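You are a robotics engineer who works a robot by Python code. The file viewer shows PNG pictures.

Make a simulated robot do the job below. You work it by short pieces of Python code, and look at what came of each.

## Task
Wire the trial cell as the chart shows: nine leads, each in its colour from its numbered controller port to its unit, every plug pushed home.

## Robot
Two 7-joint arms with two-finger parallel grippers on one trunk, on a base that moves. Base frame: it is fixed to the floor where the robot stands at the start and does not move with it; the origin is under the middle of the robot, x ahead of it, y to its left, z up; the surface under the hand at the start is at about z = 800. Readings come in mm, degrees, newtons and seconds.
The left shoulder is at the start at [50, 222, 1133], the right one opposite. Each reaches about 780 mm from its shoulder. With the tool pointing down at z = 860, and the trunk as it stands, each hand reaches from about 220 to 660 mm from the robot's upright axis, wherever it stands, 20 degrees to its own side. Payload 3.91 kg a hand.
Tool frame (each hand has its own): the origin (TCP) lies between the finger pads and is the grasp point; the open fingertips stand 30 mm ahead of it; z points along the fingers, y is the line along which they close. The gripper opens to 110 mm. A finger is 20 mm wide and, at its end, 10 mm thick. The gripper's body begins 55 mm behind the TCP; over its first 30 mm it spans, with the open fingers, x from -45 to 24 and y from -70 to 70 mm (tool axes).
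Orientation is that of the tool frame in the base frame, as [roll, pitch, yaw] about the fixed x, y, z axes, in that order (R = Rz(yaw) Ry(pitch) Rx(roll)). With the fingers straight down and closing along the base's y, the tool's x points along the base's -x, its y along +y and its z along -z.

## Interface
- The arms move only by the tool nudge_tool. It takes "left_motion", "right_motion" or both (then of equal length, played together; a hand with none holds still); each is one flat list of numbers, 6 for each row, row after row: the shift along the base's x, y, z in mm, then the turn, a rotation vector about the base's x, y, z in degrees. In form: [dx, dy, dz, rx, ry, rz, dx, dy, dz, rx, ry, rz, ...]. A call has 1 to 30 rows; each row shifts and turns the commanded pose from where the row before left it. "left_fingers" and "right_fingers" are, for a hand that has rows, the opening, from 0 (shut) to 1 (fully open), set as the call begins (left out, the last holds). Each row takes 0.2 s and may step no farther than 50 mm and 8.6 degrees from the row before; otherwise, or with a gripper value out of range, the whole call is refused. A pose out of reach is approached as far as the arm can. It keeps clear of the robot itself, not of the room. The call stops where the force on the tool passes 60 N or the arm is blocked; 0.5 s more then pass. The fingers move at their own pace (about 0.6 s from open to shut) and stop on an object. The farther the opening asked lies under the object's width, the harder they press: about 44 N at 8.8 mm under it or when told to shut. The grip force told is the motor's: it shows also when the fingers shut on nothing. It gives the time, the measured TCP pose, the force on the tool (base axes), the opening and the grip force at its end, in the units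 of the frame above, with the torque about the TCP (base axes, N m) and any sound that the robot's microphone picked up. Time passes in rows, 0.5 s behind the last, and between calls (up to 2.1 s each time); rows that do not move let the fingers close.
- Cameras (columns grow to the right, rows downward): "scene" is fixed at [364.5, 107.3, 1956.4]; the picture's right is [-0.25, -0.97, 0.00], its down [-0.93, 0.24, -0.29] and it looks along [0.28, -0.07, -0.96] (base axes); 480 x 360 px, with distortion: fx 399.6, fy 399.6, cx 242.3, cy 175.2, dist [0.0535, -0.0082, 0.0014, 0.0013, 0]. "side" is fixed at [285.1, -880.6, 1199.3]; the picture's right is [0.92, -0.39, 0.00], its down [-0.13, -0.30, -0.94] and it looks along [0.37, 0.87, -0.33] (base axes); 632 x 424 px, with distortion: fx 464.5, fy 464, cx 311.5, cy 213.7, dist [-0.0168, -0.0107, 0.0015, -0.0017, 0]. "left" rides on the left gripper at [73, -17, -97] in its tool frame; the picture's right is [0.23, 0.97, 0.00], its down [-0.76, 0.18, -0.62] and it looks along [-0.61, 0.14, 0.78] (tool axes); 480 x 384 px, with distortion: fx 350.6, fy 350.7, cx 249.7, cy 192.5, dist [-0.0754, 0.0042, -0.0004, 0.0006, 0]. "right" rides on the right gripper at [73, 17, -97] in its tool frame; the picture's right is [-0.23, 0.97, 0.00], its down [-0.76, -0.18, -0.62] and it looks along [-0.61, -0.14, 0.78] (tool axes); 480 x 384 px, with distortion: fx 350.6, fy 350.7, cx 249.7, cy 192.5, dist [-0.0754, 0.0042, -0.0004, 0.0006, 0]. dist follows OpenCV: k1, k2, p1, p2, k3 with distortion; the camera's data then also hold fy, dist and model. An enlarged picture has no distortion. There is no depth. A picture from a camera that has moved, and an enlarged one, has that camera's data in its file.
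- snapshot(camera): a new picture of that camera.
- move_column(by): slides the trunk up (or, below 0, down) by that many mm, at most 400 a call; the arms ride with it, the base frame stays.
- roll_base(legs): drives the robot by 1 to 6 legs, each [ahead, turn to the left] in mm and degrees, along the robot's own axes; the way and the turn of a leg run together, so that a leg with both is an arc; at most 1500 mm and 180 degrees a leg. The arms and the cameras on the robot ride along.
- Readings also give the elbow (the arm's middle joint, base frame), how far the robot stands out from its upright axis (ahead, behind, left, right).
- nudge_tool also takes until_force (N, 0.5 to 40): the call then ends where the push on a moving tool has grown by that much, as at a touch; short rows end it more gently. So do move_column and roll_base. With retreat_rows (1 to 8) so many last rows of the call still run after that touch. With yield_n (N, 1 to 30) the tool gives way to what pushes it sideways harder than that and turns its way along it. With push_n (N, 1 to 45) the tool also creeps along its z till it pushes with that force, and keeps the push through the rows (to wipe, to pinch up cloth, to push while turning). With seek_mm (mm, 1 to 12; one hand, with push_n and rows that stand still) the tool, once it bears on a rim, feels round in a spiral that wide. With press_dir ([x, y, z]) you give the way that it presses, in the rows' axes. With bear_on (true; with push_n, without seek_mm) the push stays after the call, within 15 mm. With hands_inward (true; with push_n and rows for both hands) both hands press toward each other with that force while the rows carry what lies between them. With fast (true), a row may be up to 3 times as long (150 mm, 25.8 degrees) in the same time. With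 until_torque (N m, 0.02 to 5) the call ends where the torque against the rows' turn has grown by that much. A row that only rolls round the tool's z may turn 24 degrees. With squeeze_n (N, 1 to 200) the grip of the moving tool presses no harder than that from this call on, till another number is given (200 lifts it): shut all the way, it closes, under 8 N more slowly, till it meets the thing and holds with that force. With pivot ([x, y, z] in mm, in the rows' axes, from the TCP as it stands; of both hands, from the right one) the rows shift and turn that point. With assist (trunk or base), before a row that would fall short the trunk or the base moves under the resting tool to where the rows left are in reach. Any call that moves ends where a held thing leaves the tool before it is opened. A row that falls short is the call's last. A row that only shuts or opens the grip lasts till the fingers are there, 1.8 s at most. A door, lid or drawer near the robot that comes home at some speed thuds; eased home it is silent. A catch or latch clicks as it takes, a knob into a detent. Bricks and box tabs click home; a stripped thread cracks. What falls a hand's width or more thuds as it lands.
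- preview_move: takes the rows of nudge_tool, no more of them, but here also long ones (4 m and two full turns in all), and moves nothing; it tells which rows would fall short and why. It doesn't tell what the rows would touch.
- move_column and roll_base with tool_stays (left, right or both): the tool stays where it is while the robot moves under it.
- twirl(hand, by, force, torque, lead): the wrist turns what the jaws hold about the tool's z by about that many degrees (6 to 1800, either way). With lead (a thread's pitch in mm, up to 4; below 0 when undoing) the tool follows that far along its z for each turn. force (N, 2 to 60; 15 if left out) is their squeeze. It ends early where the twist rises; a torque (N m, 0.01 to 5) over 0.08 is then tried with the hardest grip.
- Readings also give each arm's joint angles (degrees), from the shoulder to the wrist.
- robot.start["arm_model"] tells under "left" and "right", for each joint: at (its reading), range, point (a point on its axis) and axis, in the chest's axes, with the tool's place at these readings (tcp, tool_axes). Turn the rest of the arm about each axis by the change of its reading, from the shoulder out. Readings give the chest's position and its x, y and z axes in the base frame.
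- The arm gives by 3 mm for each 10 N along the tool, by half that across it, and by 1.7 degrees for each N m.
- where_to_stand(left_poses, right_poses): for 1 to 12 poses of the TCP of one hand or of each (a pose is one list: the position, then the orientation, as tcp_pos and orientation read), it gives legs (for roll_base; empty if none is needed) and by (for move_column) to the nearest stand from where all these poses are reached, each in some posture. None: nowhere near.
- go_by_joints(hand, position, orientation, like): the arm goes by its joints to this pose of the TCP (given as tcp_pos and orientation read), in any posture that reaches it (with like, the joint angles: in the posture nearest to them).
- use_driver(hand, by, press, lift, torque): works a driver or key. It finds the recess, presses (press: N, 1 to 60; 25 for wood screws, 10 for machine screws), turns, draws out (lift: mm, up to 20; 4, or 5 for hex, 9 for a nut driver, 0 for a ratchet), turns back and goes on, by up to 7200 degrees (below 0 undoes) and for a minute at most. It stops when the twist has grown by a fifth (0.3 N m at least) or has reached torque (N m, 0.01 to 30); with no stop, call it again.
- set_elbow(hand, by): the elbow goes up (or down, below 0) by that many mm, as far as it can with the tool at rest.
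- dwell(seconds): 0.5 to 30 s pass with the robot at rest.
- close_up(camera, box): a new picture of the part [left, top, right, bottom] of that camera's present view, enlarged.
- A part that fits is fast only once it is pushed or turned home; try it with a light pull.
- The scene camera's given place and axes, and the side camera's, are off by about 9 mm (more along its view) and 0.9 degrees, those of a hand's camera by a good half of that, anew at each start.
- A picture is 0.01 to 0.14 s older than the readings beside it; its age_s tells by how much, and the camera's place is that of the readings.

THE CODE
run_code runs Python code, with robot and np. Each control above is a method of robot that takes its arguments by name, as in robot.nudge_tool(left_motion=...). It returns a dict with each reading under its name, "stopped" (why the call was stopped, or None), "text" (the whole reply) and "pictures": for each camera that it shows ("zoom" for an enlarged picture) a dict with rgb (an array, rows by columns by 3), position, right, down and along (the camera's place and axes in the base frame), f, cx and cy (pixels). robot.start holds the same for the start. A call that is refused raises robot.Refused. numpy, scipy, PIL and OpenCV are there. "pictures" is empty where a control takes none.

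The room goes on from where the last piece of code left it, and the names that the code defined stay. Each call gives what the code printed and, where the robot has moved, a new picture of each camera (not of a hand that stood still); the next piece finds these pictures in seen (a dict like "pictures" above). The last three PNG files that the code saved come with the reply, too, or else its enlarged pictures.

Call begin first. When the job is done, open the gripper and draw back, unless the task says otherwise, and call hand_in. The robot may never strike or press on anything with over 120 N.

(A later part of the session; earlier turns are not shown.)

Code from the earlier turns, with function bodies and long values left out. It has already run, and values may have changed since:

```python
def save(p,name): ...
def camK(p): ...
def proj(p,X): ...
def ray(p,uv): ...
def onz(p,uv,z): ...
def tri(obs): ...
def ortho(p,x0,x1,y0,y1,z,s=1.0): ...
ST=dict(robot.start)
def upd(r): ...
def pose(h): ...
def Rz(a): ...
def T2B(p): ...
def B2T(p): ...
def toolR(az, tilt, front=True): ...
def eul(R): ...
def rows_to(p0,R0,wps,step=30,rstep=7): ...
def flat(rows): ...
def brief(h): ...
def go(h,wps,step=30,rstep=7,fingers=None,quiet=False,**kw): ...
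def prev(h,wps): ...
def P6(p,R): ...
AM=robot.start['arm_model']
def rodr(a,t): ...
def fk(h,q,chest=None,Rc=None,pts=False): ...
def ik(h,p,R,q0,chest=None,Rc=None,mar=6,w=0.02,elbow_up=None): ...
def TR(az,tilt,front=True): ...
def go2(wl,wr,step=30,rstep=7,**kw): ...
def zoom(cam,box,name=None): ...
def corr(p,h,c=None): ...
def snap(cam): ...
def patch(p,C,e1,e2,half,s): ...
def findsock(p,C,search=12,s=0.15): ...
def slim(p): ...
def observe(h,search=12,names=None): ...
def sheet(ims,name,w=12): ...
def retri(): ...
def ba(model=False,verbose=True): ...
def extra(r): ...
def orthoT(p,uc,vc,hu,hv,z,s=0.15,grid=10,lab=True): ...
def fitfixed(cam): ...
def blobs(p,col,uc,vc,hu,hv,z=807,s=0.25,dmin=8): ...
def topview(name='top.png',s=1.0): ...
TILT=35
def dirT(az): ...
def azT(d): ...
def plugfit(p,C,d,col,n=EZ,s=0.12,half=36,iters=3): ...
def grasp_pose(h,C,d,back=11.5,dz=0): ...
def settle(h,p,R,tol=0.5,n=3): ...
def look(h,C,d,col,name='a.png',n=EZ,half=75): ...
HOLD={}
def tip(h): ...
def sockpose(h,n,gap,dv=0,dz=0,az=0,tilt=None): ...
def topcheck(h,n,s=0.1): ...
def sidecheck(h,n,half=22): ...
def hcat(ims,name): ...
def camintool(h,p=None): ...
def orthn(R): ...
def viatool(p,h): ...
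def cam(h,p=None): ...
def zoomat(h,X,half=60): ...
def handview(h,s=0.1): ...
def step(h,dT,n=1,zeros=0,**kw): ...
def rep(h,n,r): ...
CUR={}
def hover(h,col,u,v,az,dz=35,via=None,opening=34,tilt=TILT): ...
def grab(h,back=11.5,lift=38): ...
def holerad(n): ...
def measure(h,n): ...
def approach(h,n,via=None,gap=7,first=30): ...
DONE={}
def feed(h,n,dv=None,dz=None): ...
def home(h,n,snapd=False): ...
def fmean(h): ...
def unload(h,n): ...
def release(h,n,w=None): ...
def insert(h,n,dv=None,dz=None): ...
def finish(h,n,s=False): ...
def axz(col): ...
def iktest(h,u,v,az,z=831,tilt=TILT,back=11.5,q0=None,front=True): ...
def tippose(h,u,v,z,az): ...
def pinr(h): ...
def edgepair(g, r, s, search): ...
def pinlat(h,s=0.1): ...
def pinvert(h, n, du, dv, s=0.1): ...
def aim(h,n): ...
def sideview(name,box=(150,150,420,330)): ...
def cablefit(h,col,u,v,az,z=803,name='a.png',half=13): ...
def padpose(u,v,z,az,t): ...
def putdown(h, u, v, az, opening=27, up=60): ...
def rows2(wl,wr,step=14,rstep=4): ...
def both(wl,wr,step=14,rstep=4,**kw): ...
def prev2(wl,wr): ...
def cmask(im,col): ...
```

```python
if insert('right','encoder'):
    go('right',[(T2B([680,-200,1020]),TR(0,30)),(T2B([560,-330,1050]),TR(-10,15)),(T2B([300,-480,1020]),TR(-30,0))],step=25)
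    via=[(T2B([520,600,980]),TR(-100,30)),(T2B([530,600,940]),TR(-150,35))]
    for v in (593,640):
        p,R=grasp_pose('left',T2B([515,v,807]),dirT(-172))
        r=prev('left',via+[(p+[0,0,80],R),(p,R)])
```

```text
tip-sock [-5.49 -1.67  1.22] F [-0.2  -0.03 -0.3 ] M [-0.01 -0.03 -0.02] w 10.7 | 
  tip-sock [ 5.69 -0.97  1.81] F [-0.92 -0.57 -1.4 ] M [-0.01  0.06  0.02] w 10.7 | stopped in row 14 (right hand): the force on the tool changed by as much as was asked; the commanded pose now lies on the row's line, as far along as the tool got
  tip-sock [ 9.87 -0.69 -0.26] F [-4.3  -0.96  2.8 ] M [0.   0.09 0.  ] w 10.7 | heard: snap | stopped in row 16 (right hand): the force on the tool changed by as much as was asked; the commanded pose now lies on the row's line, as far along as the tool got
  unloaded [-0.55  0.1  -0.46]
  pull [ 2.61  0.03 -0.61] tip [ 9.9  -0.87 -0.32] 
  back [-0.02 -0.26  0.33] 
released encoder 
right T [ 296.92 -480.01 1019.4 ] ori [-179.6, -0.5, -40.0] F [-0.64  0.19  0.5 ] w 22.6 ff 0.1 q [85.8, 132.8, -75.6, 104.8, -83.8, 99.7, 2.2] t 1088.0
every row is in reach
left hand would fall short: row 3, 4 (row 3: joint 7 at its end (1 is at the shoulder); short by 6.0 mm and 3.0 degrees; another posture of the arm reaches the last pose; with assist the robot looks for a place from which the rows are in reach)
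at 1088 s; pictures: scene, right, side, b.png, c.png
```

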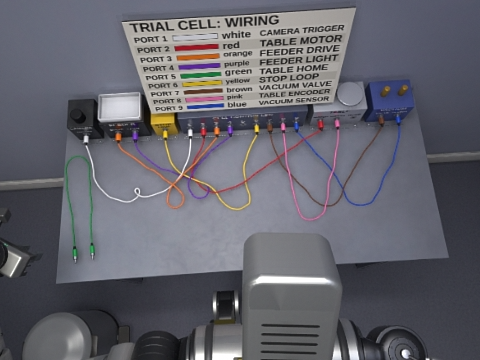

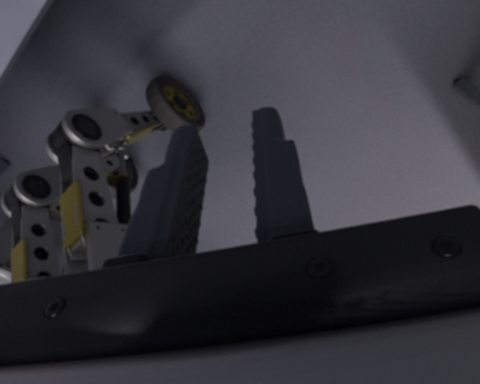

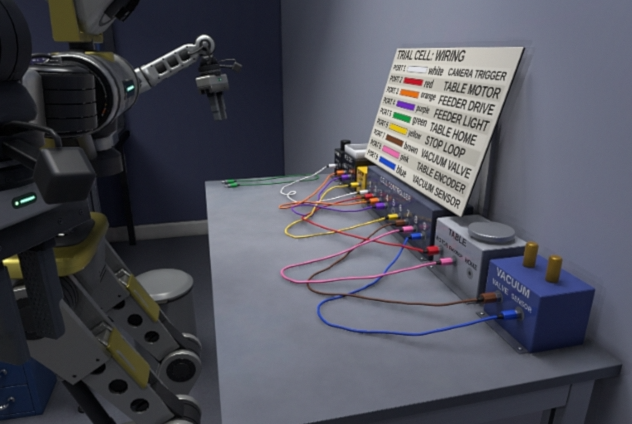

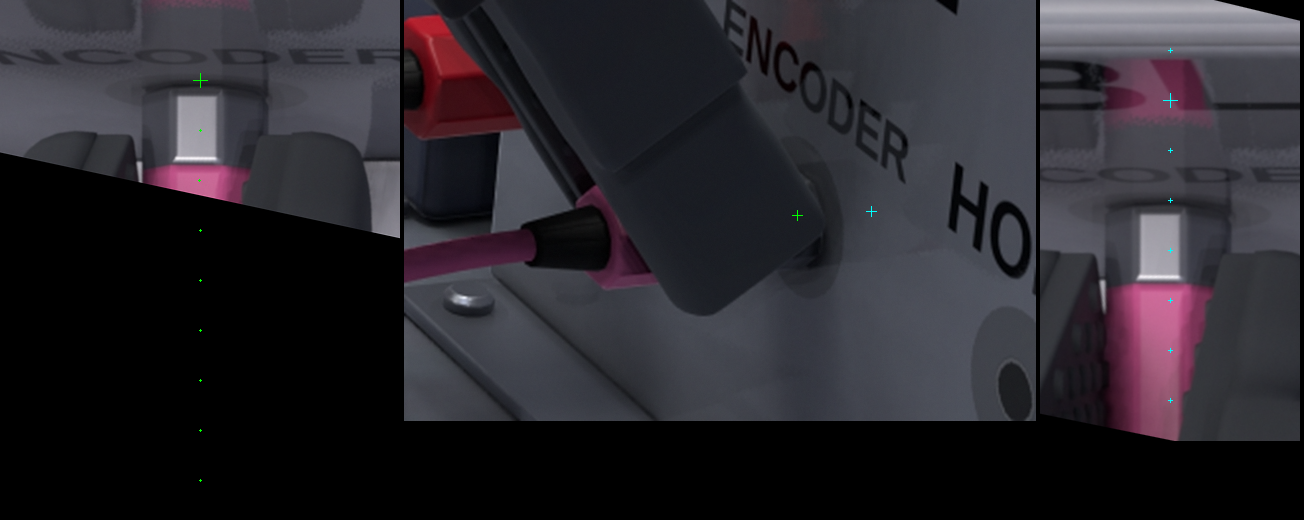

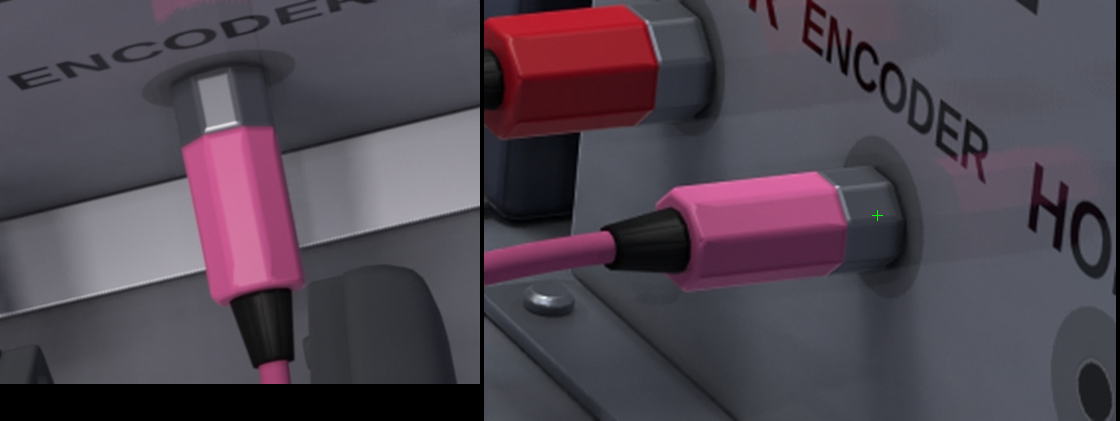

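```python
topview('t.png')
print(DONE)
for h in ['left','right']:
    p,R=pose(h); print(h,B2T(p))
```

```text
{'sensor': 'blue', 'p2': 'red', 'light': 'purple', 'stop': 'yellow', 'p1': 'white', 'trigger': 'white', 'p6': 'yellow', 'p4': 'purple', 'p3': 'orange', 'drive': 'orange', 'p9': 'blue', 'valve': 'brown', 'motor': 'red', 'p8': 'pink', 'encoder': 'pink'}
left [ 487.75  659.61 1029.9 ]
right [ 296.92 -480.01 1019.4 ]
at 1088 s; pictures: t.png
```

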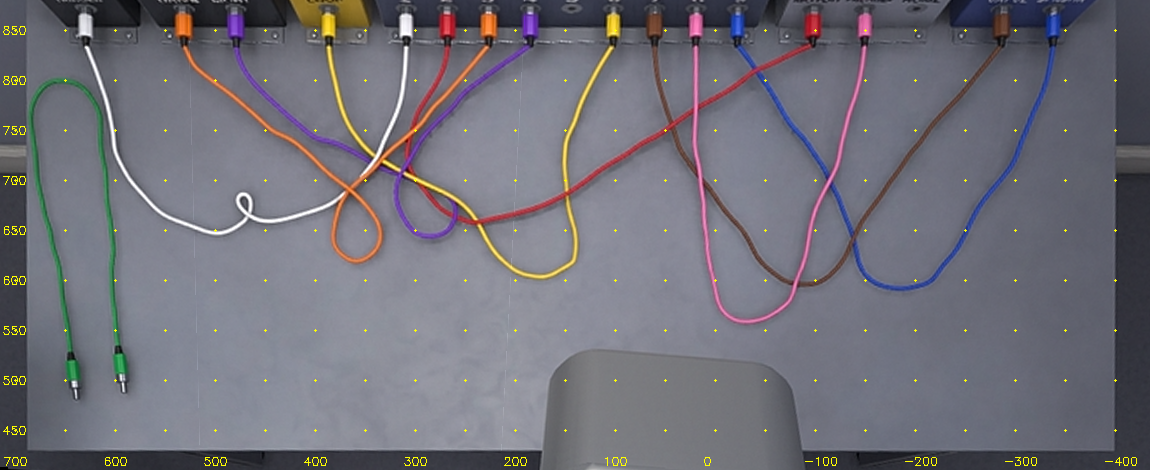

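```python
via=[(T2B([520,600,980]),TR(-100,30)),(T2B([530,600,940]),TR(-150,35))]
C=T2B([516,593,axz('green')]); p,R=grasp_pose('left',C,dirT(-172),dz=35)
r=prev('left',via+[(p+[0,0,45],R),(p,R),(p-[0,0,35],R)])
if 'every row' in r['text']:
    hover('left','green',516,593,-172,via=via)
    print(B2T(CUR['left']['C']),azT(CUR['left']['d']))
```

```text
every row is in reach
left T [526.52 594.84 866.7 ] ori [-180.0, -34.7, 177.7] F [ 0.57  0.2  -0.4 ] w 34.8 ff 0.0 q [96.8, 69.5, -123.5, 76.9, -73.3, 98.2, -168.2] t 1094.6
green C [513.52 593.01 805.6 ] az -172.2 {'len': np.float64(20.8), 'wid': 13.0, 'kl': np.float64(0.0), 'kr': np.float64(0.0)}
[513.52 593.01 805.6 ] -172.1908862087916
at 1095 s; pictures: scene, left, side, a.png
```

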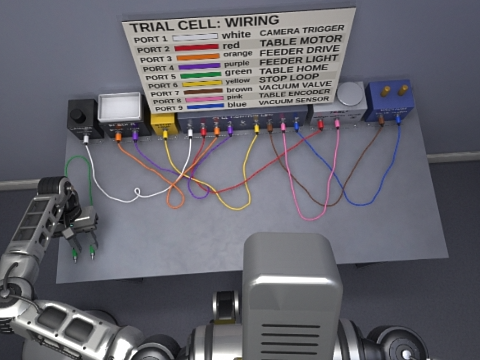

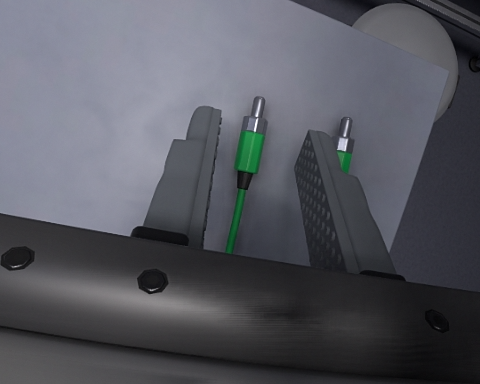

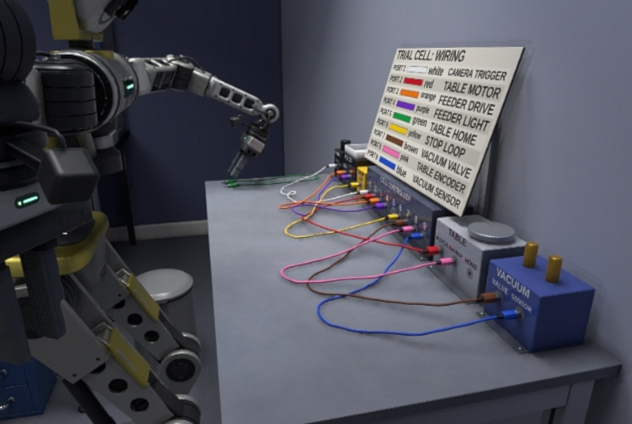

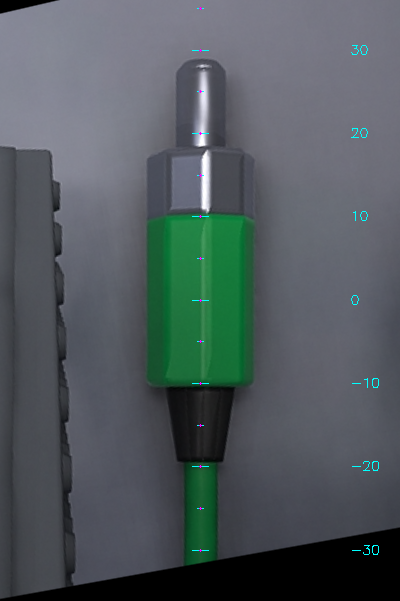

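```python
ok=grab('left',lift=20); print(ok)
if ok:
    W1=[tippose('left',520,600,900,-165),tippose('left',600,610,990,-150),tippose('left',700,600,1070,-130)]
    prev('left',W1)
    W2=[tippose('left',660,420,1080,-105),tippose('left',560,200,1030,-90),tippose('left',510,60,950,-90),tippose('left',500,-60,880,-90)]
    prev('left',W1+W2)
```

```text
green C [514.77 593.53 805.6 ] az -172.3 {'len': np.float64(20.6), 'wid': 12.7, 'kl': np.float64(0.0), 'kr': np.float64(-0.0)}
green C [514.58 593.21 805.6 ] az -172.3 {'len': np.float64(20.6), 'wid': 12.7, 'kl': np.float64(0.0), 'kr': np.float64(-0.0)}
in tool [-4.32  0.4  27.88] [ 0.82 -0.01  0.57] tcp z 831.0
width 11.3 44.3 
True
left hand would fall short: row 2, 3 (row 2: joint 6, 7 at its end (1 is at the shoulder); short by 35.0 mm and 4.0 degrees; no clear posture reaches the last pose from here; it does with the base 200.0 mm ahead and 0.0 to the left; with assist the robot looks for a place from which the rows are in reach)
left hand would fall short: row 2, 3, 4 (row 2: joint 6, 7 at its end (1 is at the shoulder); short by 35.0 mm and 4.0 degrees; another posture of the arm reaches the last pose; with assist the robot looks for a place from which the rows are in reach)
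at 1099 s; pictures: scene, left, side, a.png
```

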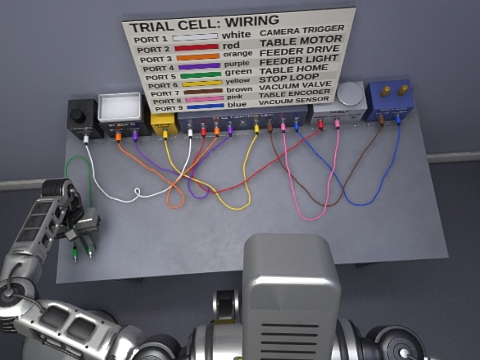

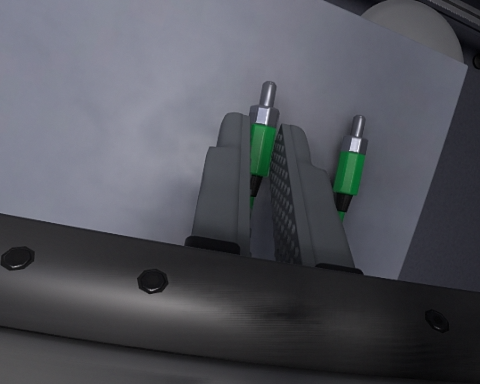

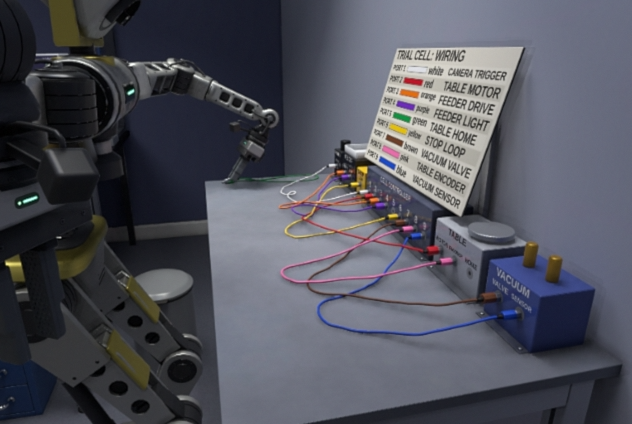

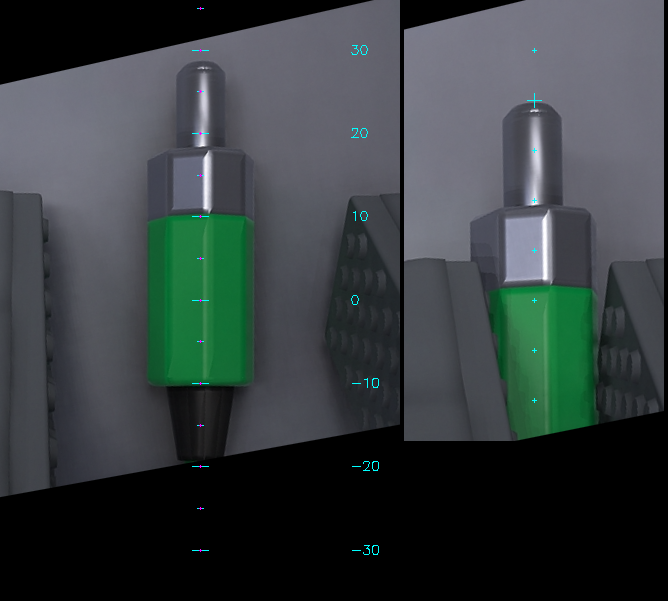

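```python
def tp(h,u,v,z,az,tilt=TILT):
    R=TR(az,tilt); return T2B([u,v,z])-R@HOLD[h]['tip'],R
print(B2T(pose('left')[0]+pose('left')[1]@HOLD['left']['tip']))
W1=[tp('left',520,590,890,-155,30),tp('left',600,590,960,-125,25),tp('left',690,580,1040,-95,30)]
prev('left',W1)
W2=[tp('left',670,420,1070,-85),tp('left',570,200,1030,-85),tp('left',515,60,950,-90),tp('left',500,-60,880,-90)]
prev('left',W1+W2)
```

```text
[486.36 587.75 825.5 ]
left hand would fall short: row 3 (row 3: joint 3, 6 at its end (1 is at the shoulder); short by 9.0 mm and 3.0 degrees; the last pose is in reach with the trunk moved by 50.0 mm; with assist the robot looks for a place from which the rows are in reach)
left hand would fall short: row 3 (row 3: joint 3, 6 at its end (1 is at the shoulder); short by 9.0 mm and 3.0 degrees; another posture of the arm reaches the last pose; with assist the robot looks for a place from which the rows are in reach)
at 1099 s; pictures: scene, side
```

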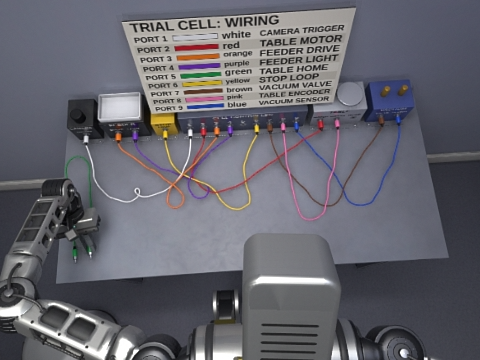

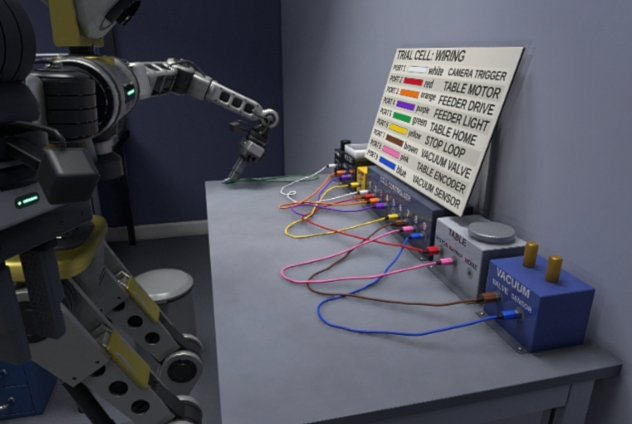

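```python
W1=[tp('left',520,590,890,-155,30),tp('left',600,585,960,-120,25),tp('left',700,560,1030,-75,30)]
r=prev('left',W1)
if 'every row' in r['text']:
    go('left',W1,step=14,rstep=4,until_force=4)
    topview('t.png')
```

```text
every row is in reach
left T [ 687.91  598.59 1058.2 ] ori [179.7, -30.4, -84.4] F [0.7  0.63 0.1 ] w 11.3 ff 44.2 q [114.9, 63.4, -112.4, 49.9, -51.2, 95.9, -85.5] t 1110.1
at 1110 s; pictures: scene, left, side, t.png
```

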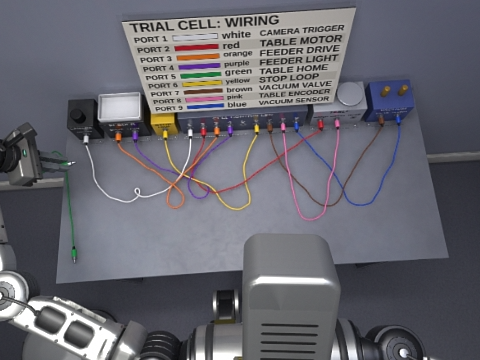

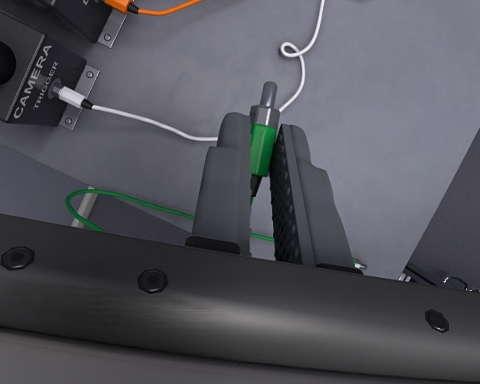

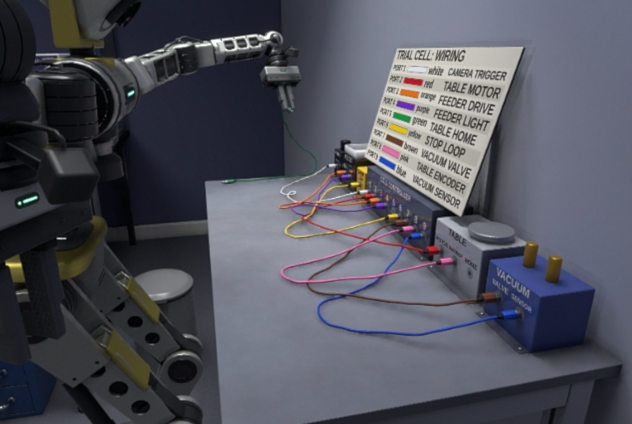

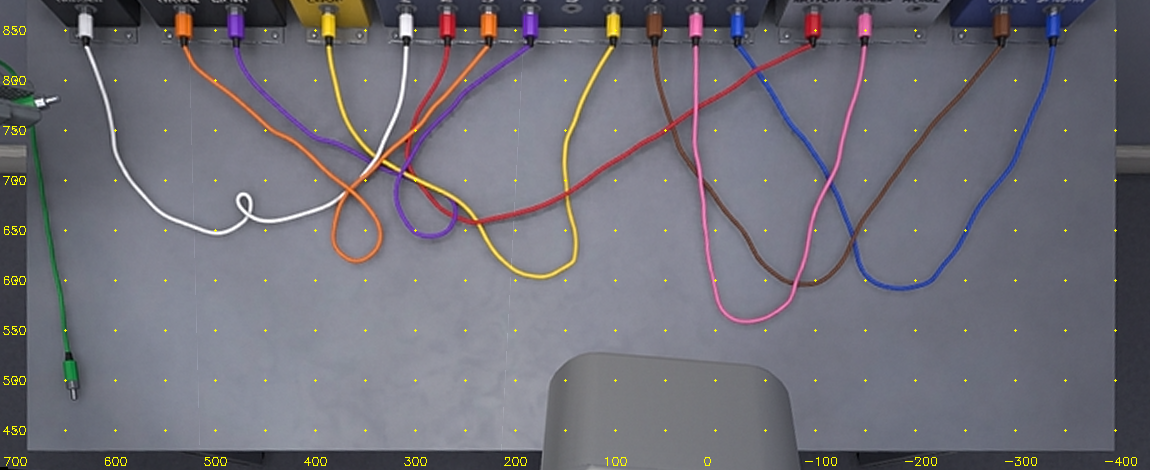

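```python
W2=[tp('left',710,400,1060,-70),tp('left',680,220,1030,-75)]
r=prev('left',W2)
if 'every row' in r['text']:
    go('left',W2,step=14,rstep=4,until_force=4)
    topview('t.png')
```

```text
every row is in reach
left T [ 668.93  256.56 1057.4 ] ori [-179.8, -35.1, -85.2] F [-0.62 -1.12 -0.5 ] w 11.3 ff 43.9 q [118.3, 51.3, -111.1, 101.8, -54.6, 57.6, -33.1] t 1124.4
at 1124 s; pictures: scene, left, side, t.png
```

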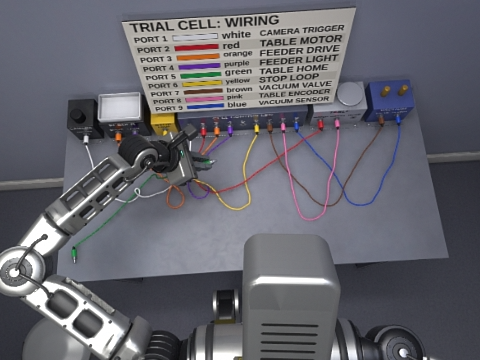

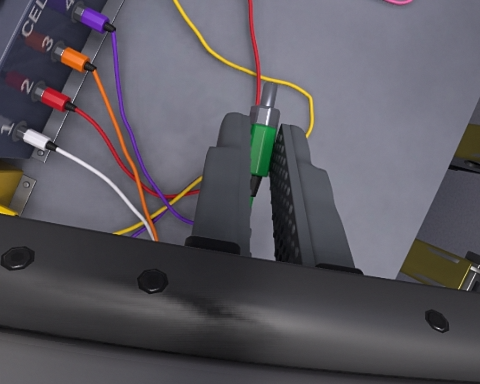

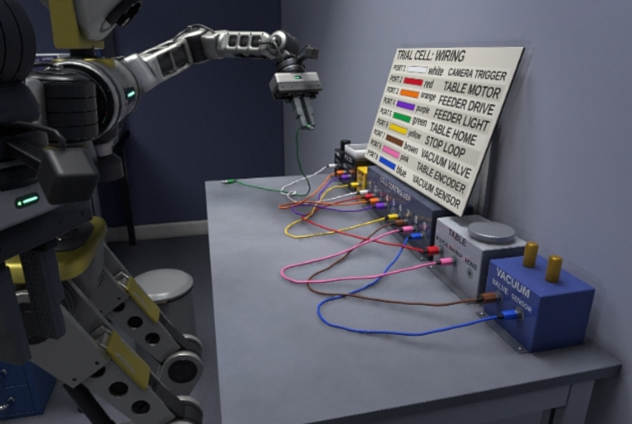

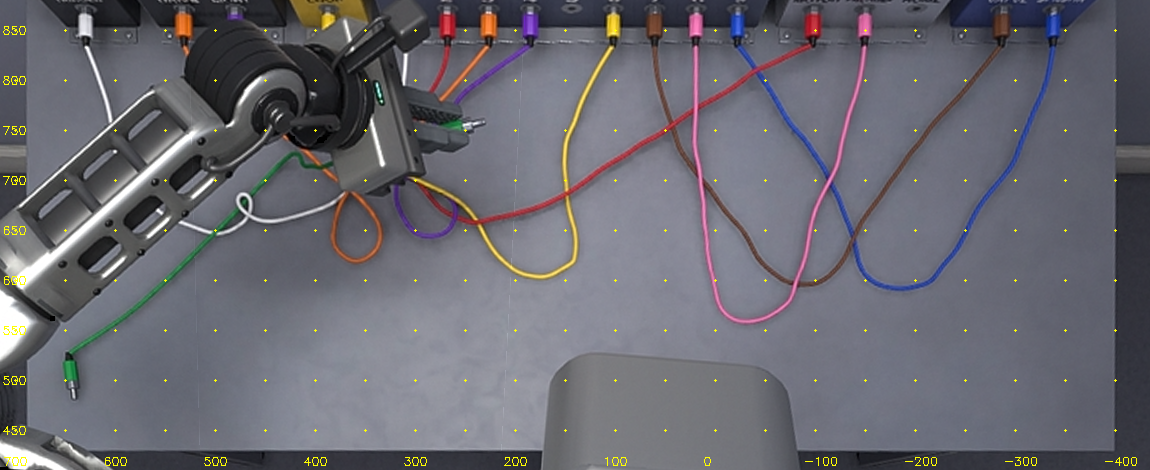

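```python
z1=zoomat('scene',T2B([670,475,810]),16); z2=zoomat('side',T2B([670,475,815]),28)
print(type(z1))
hcat([z1['rgb'] if isinstance(z1,dict) else z1, z2['rgb'] if isinstance(z2,dict) else z2],'a.png')
```

```text
<class 'dict'>
at 1124 s; pictures: a.png
```

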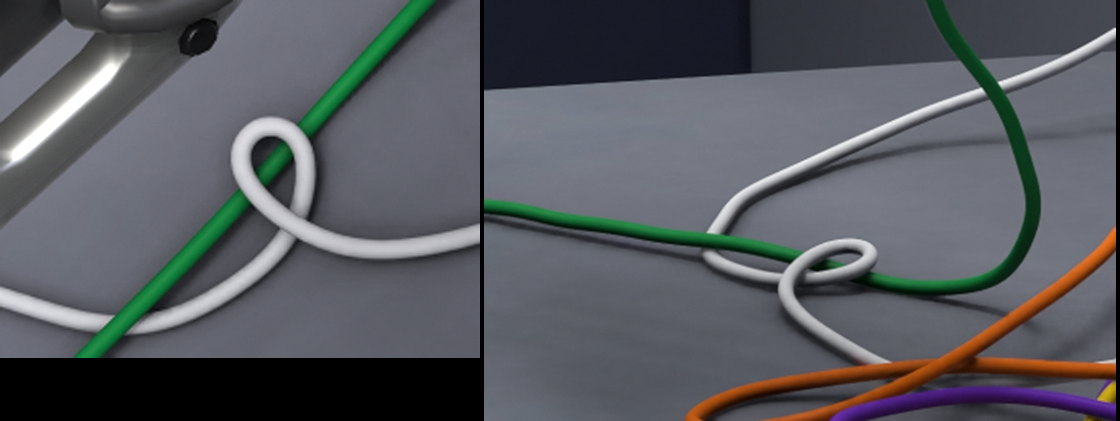

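```python
W=[tp('left',760,320,1060,-65,40),tp('left',770,330,1140,-60,45),tp('left',750,270,1190,-60,50)]
r=prev('left',W)
if 'every row' in r['text']:
    go('left',W,step=12,rstep=4,until_force=3)
    z1=zoomat('scene',T2B([670,475,810]),30); z2=zoomat('side',T2B([650,475,850]),55)
    hcat([z1['rgb'],z2['rgb']],'a.png')
```

```text
every row is in reach
left T [ 725.33  309.5  1203.5 ] ori [179.6, -49.7, -69.5] F [-0.8  -0.65 -0.3 ] w 11.3 ff 44.1 q [125.2, 53.1, -103.4, 85.0, -47.2, 62.5, -29.2] t 1136.1
at 1136 s; pictures: scene, left, side, a.png
```

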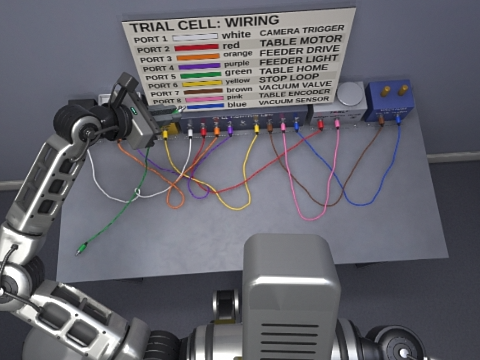

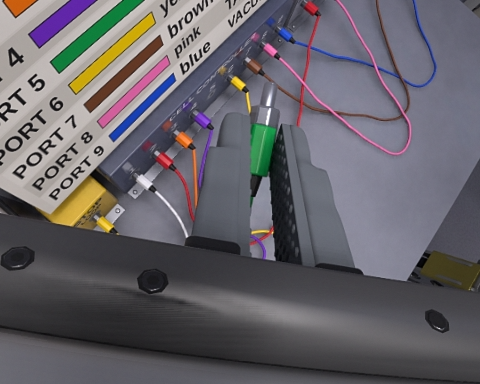

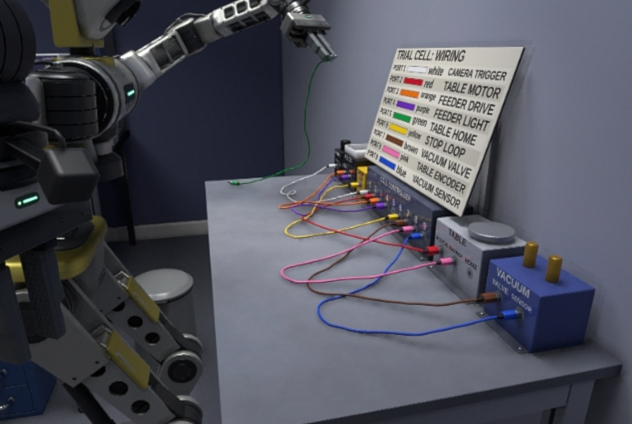

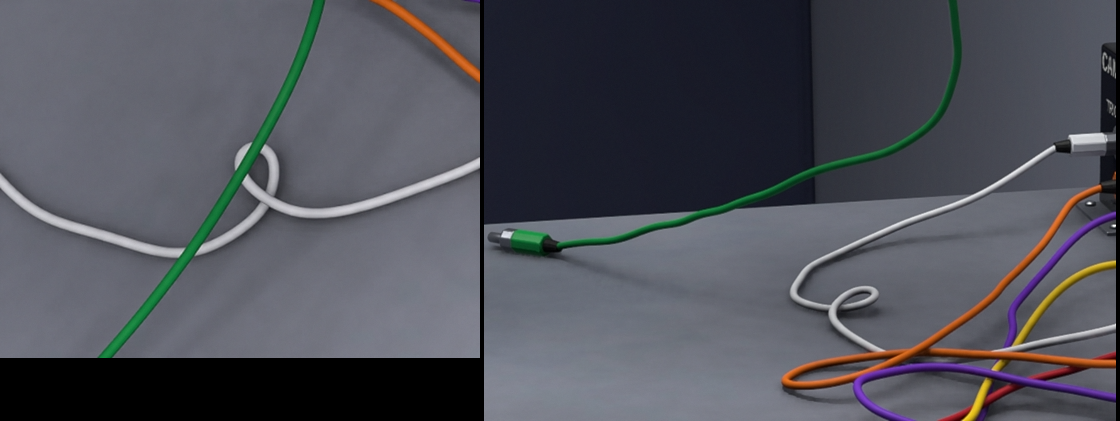

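```python
W=[tp('left',640,190,1150,-75,45),tp('left',555,90,1050,-85,40),tp('left',515,10,950,-90,35),tp('left',503,-40,880,-90,35)]
r=prev('left',W)
if 'every row' in r['text']:
    go('left',W,step=14,rstep=4,until_force=3)
    topview('t.png')
```

```text
every row is in reach
left T [500.37   1.49 906.3 ] ori [-179.7, -34.9, -100.2] F [ 0.03 -0.2  -1.  ] w 11.3 ff 44.3 q [115.4, 1.5, -125.6, 114.9, -99.5, 16.5, 30.6] t 1157.4
at 1157 s; pictures: scene, left, side, t.png
```

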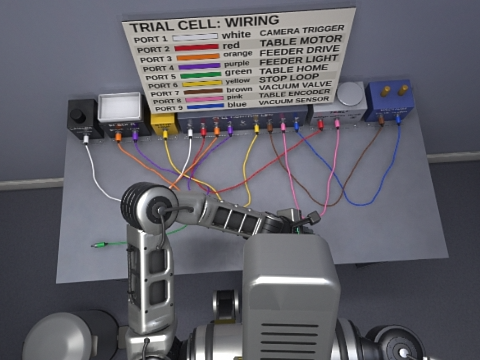

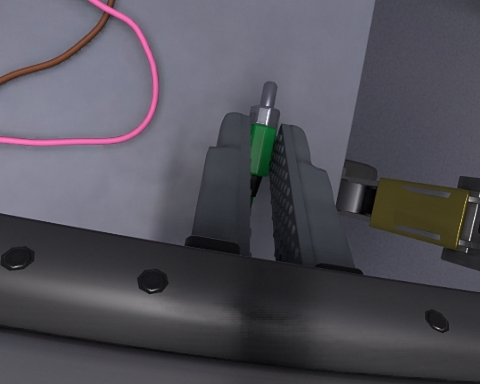

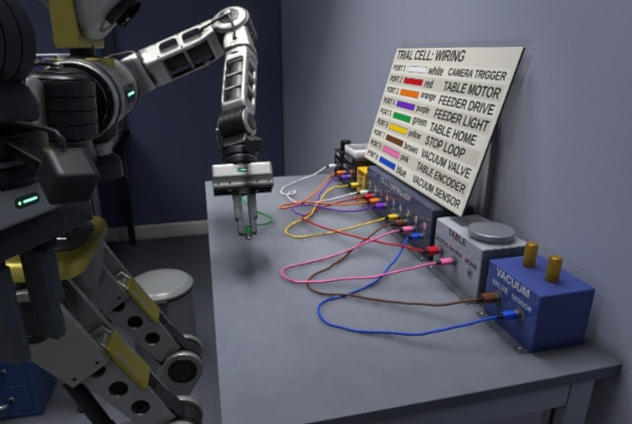

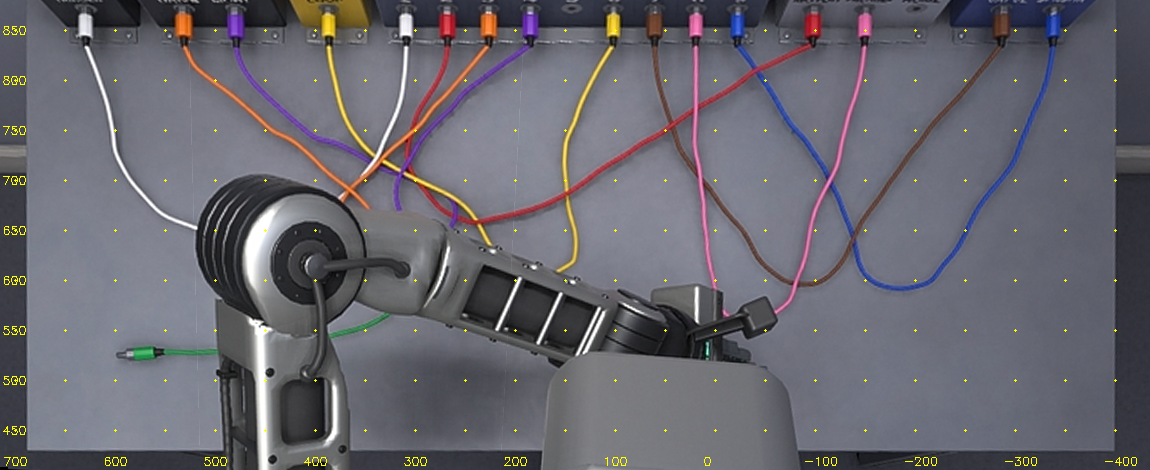

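```python
print(ST['right_joints'] if 'right_joints' in ST else [k for k in ST])
for az in (-90,-70,-50):
    iktest('right',503,-25,az)
iktest('left',527,570,92)
```

```text
['stopped', 'text', 'clock', 'left_tcp_pos', 'left_orientation', 'left_force', 'left_moment', 'left_gripper_width', 'left_finger_force', 'left_joint angles', 'left_elbow', 'right_tcp_pos', 'right_orientation', 'right_force', 'right_moment', 'right_gripper_width', 'right_finger_force', 'right_joint angles', 'right_elbow', 'trunk travel left (down, up)', 'robot x, y, heading', 'stands out', 'chest position', 'chest axes', 'pictures', 'arm_model', "left joints allow a turn about the tool's z of", "right joints allow a turn about the tool's z of", 'stopped in row 14 (right hand)', 'stopped in row 6 (right hand)', 'left_mean force', 'right_mean force', 'stopped in row 15 (right hand)', 'heard', 'stopped in row 16 (right hand)', 'stopped in row 15 (left hand)', 'stopped in row 16 (left hand)', 'stopped in row 14 (left hand)', 'left hand out of reach, approached as far as the arm can', 'stopped in row 13 (right hand)']
right (503, -25, -90)
right (503, -25, -70)
right (503, -25, -50) [  80.   21. -115.  130. -126.  109.  164.] [  83.   19. -118.  130. -124.  106.  166.]
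left (527, 570, 92) [  77.   77. -105.  119. -130.   95.  142.] [  87.   76. -117.  119. -128.   93.  144.]
at 1157 s; pictures: none, as the robot has not moved
```

```python
def ikbest(h,u,v,az,z=831):
    p=T2B([u,v,z])-11.5*dirT(az); R=TR(az,TILT); best=None
    rg=np.array(AM[h]['range'])
    for q0 in ([95,50,-100,95,-90,80,0],[95,50,-100,95,-90,80,140],[95,50,-100,95,-90,80,-140],[115,10,-120,115,-90,30,30],[110,50,-110,100,-50,60,-30]):
        q,e=ik(h,p,R,q0)
        m=np.min(np.minimum(q-rg[:,0],rg[:,1]-q))
        if e<1 and (best is None or m>best[0]): best=(round(m),np.round(q))
    return best
print(AM['right']['range'],ST['right_joint angles'],ST['stands out'])
for (u,v) in [(500,-25),(510,-150),(520,-220)]:
    for az in (-90,-60,-30,0):
        print((u,v,az),'R',ikbest('right',u,v,az),'L',ikbest('left',u,v,az))
```

```text
[[-66.0, 170.0], [-23.0, 147.0], [-147.0, 147.0], [2.0, 144.0], [-164.0, 164.0], [-115.0, 115.0], [-172.0, 172.0]] [85.6, 132.1, -73.7, 104.3, -83.7, 101.8, 2.5] [385.0, 293.0, 293.0, 676.0]
(500, -25, -90) R None L (35, array([  69.,   12.,  -98.,  107., -120.,   51.,   11.]))
(500, -25, -60) R None L (22, array([  85.,    1., -115.,  113., -142.,   54.,   75.]))
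(500, -25, -30) R (6, array([  74.,   28., -115.,  138., -144.,  109.,  144.])) L (14, array([  68.,   -5., -105.,  110., -150.,   87.,   91.]))
(500, -25, 0) R None L (7, array([  61.,  -16., -101.,   98., -150.,  106.,  111.]))
(510, -150, -90) R None L (10, array([  52.,  -13.,  -80.,   79., -128.,   64.,   -4.]))
(510, -150, -60) R (8, array([  87.,   47., -124.,  136., -133.,  100.,  157.])) L (7, array([  66.,  -16.,  -98.,   85., -140.,   63.,   51.]))
(510, -150, -30) R None L None
(510, -150, 0) R None L None
(520, -220, -90) R (9, array([  88.,   56., -119.,  124., -120.,   99.,  163.])) L None
(520, -220, -60) R (8, array([  78.,   67., -113.,  136., -144.,   96.,  137.])) L None
(520, -220, -30) R None L None
(520, -220, 0) R None L None
at 1157 s; pictures: none, as the robot has not moved
```

```python
for (u,v,azs) in [(505,-20,(-130,-150,-180)),(520,60,(-130,-150,-180)),(620,70,(-60,-30,0)),(660,70,(-30,0))]:
    for az in azs:
        print((u,v,az),'R',ikbest('right',u,v,az),'L',ikbest('left',u,v,az))
```

```text
(505, -20, -130) R (20, array([  93.,   16., -121.,  101.,  -74.,   90., -152.])) L (29, array([ 65.,   6., -87.,  87.,  93., -66., 125.]))
(505, -20, -150) R (27, array([  92.,   22., -119.,   98.,  -68.,   88., -141.])) L (22, array([ 68.,  -1., -89.,  74., -77.,  76., -79.]))
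(505, -20, -180) R (32, array([  88.,   33., -115.,   98.,  -64.,   82., -123.])) L (8, array([  70.,  -15.,  -91.,   53.,  -76.,   95., -110.]))
(520, 60, -130) R (20, array([  90.,    2., -117.,   86.,  -70.,   93., -152.])) L (44, array([ 69.,  21., -91.,  96., -80.,  64., -61.]))
(520, 60, -150) R (24, array([  87.,    8., -114.,   84.,  -66.,   91., -139.])) L (36, array([ 68.,  13., -89.,  85., 104., -78.,  98.]))
(520, 60, -180) R (32, array([  85.,   19., -111.,   88.,  -61.,   83., -119.])) L (23, array([  76.,    0.,  -99.,   70.,  -67.,   89., -111.]))
(620, 70, -60) R (19, array([  88.,   -0., -115.,   90., -109.,   96.,  153.])) L (36, array([  73.,   26.,  -99.,  107., -128.,   48.,   33.]))
(620, 70, -30) R (27, array([  90.,    7., -118.,  106., -124.,   88.,  137.])) L (24, array([  92.,   11., -121.,  110., -140.,   56.,   94.]))
(620, 70, 0) R (24, array([  92.,   18., -122.,  118., -140.,   74.,  116.])) L (23, array([  77.,    5., -105.,  103., -141.,   87.,  107.]))
(660, 70, -30) R (29, array([  91.,    7., -118.,   98., -123.,   83.,  130.])) L (28, array([  90.,   12., -118.,  102., -136.,   52.,   84.]))
(660, 70, 0) R (26, array([  92.,   18., -121.,  110., -137.,   68.,  110.])) L (26, array([  79.,    5., -106.,   96., -138.,   80.,  102.]))
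at 1157 s; pictures: none, as the robot has not moved
```

```python
W=[tp('left',570,-10,880,-65),tp('left',618,42,850,-35)]
r=prev('left',W)
if 'every row' in r['text']:
    r=go('left',W,step=10,rstep=4,until_force=3)
    if not r['stopped']:
        print(putdown('left',595,58,-35,up=90))
        W=[(T2B([560,250,1000]),TR(0,30)),(T2B([560,430,1000]),TR(50,30))]
        r=prev('left',W)
        if 'every row' in r['text']: go('left',W,step=25,rstep=6)
        topview('t.png')
```

```text
every row is in reach
left T [584.89  65.46 875.4 ] ori [180.0, -34.9, -44.9] F [ 0.   0.  -0.7] w 11.3 ff 44.1 q [98.8, 11.1, -117.9, 116.7, -134.0, 56.7, 91.0] t 1162.5
left T [583.95  63.88 832.1 ] ori [-179.9, -34.9, -45.0] F [ 0.1  -0.59 -0.5 ] w 11.3 ff 43.9 q [91.7, 9.4, -121.1, 112.5, -142.0, 56.0, 93.2] t 1165.7
True
every row is in reach
left T [ 559.5   430.06 1000.3 ] ori [179.7, -30.2, 40.1] F [ 0.38 -0.44  0.  ] w 27.4 ff 0.0 q [127.1, 67.3, -122.0, 137.3, -105.9, 95.6, 116.5] t 1172.7
at 1173 s; pictures: scene, left, side, t.png
```

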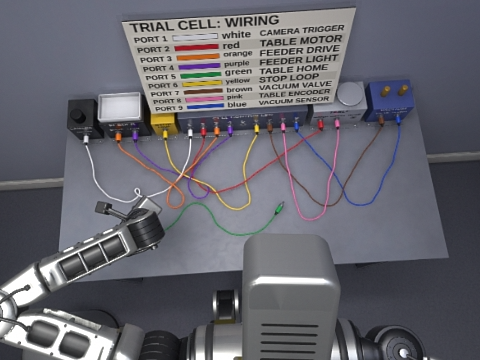

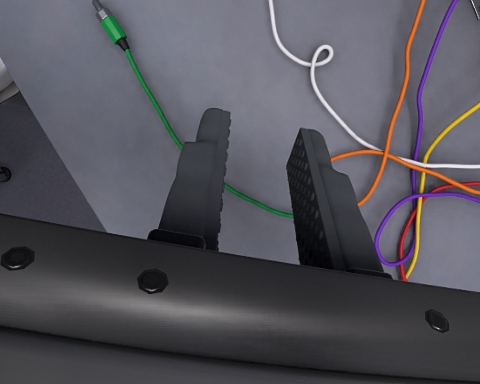

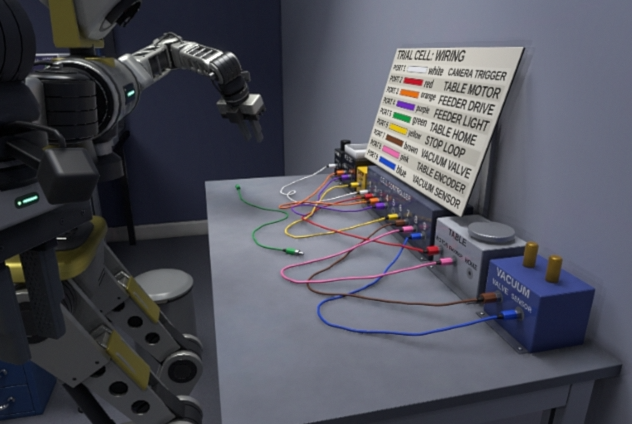

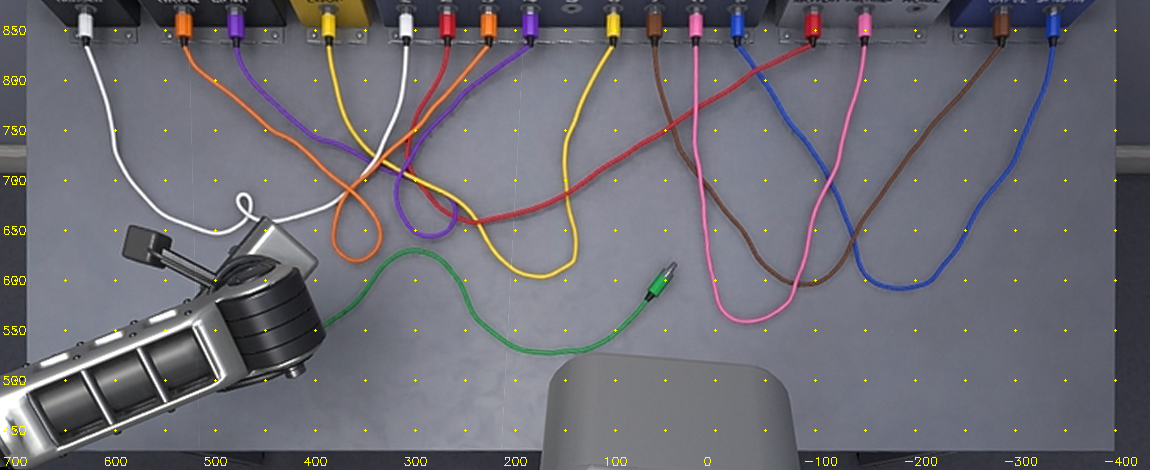

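```python
C=T2B([527,570,axz('green')]); p,R=grasp_pose('left',C,dirT(92),dz=35)
r=prev('left',[(p+[0,0,45],R),(p,R),(p-[0,0,35],R)])
if 'every row' in r['text']:
    hover('left','green',527,570,92)
```

```text
every row is in reach
left T [528.27 558.29 865.7 ] ori [-179.9, -35.1, 81.9] F [-0.24  0.77 -0.3 ] w 34.3 ff 0.1 q [108.1, 76.3, -131.8, 122.1, -121.8, 95.0, 142.5] t 1175.2
green C [524.77 569.86 805.6 ] az 94.2 {'len': np.float64(20.5), 'wid': 12.5, 'kl': np.float64(0.0), 'kr': np.float64(0.0)}
at 1175 s; pictures: scene, left, side, a.png
```

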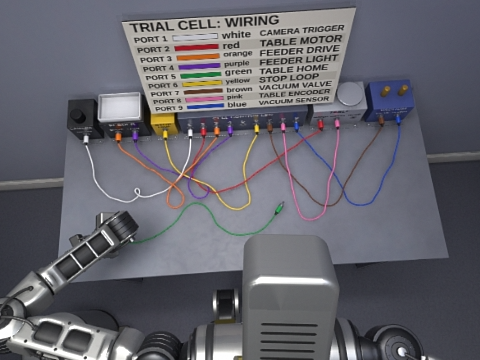

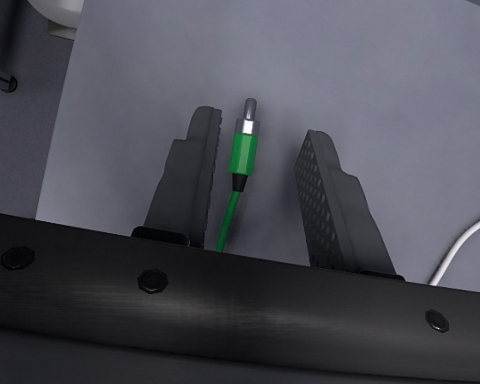

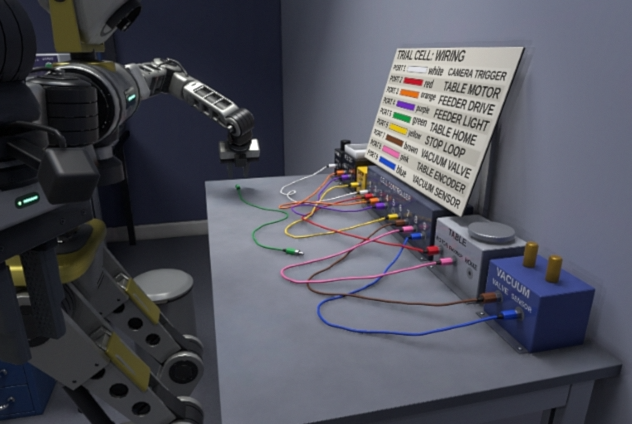

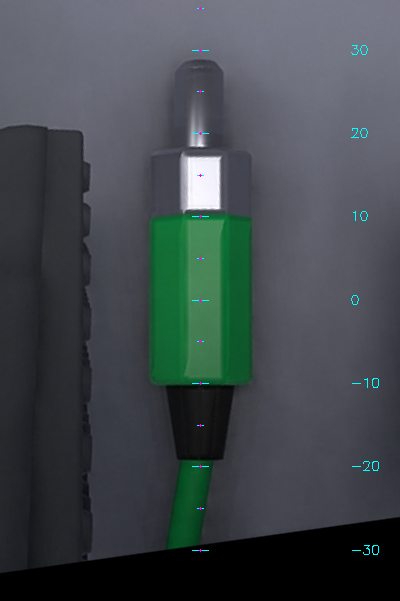

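```python
ok=grab('left',lift=0); print(ok)
import shutil; shutil.copy('a.png','b.png')
via=[(T2B([520,-400,1030]),TR(-10,20)),(T2B([660,-200,1000]),TR(0,30)),(T2B([620,0,960]),TR(-25,35))]
C=T2B([597,52,axz('green')]); p,R=grasp_pose('right',C,dirT(-36),dz=35)
r=prev('right',via+[(p+[0,0,45],R),(p,R),(p-[0,0,35],R)])
if ok and 'every row' in r['text']:
    hover('right','green',597,52,-36,via=via)
```

```text
green C [524.34 567.91 805.6 ] az 94.3 {'len': np.float64(20.3), 'wid': 12.5, 'kl': np.float64(0.0), 'kr': np.float64(-0.0)}
green C [525.75 569.27 805.6 ] az 94.2 {'len': np.float64(20.5), 'wid': 12.6, 'kl': np.float64(-0.6), 'kr': np.float64(-0.8)}
in tool [-5.52  0.43 27.99] [0.82 0.   0.57] tcp z 831.7
width 10.5 44.6 
True
every row is in reach
right T [587.99  59.92 866.  ] ori [180.0, -35.3, -46.3] F [-0.47 -0.79 -0.6 ] w 33.8 ff 0.2 q [87.3, 11.2, -110.9, 111.9, -123.6, 98.5, 140.8] t 1188.4
plug not found
at 1188 s; pictures: scene, right, left, side, b.png, a.png
```

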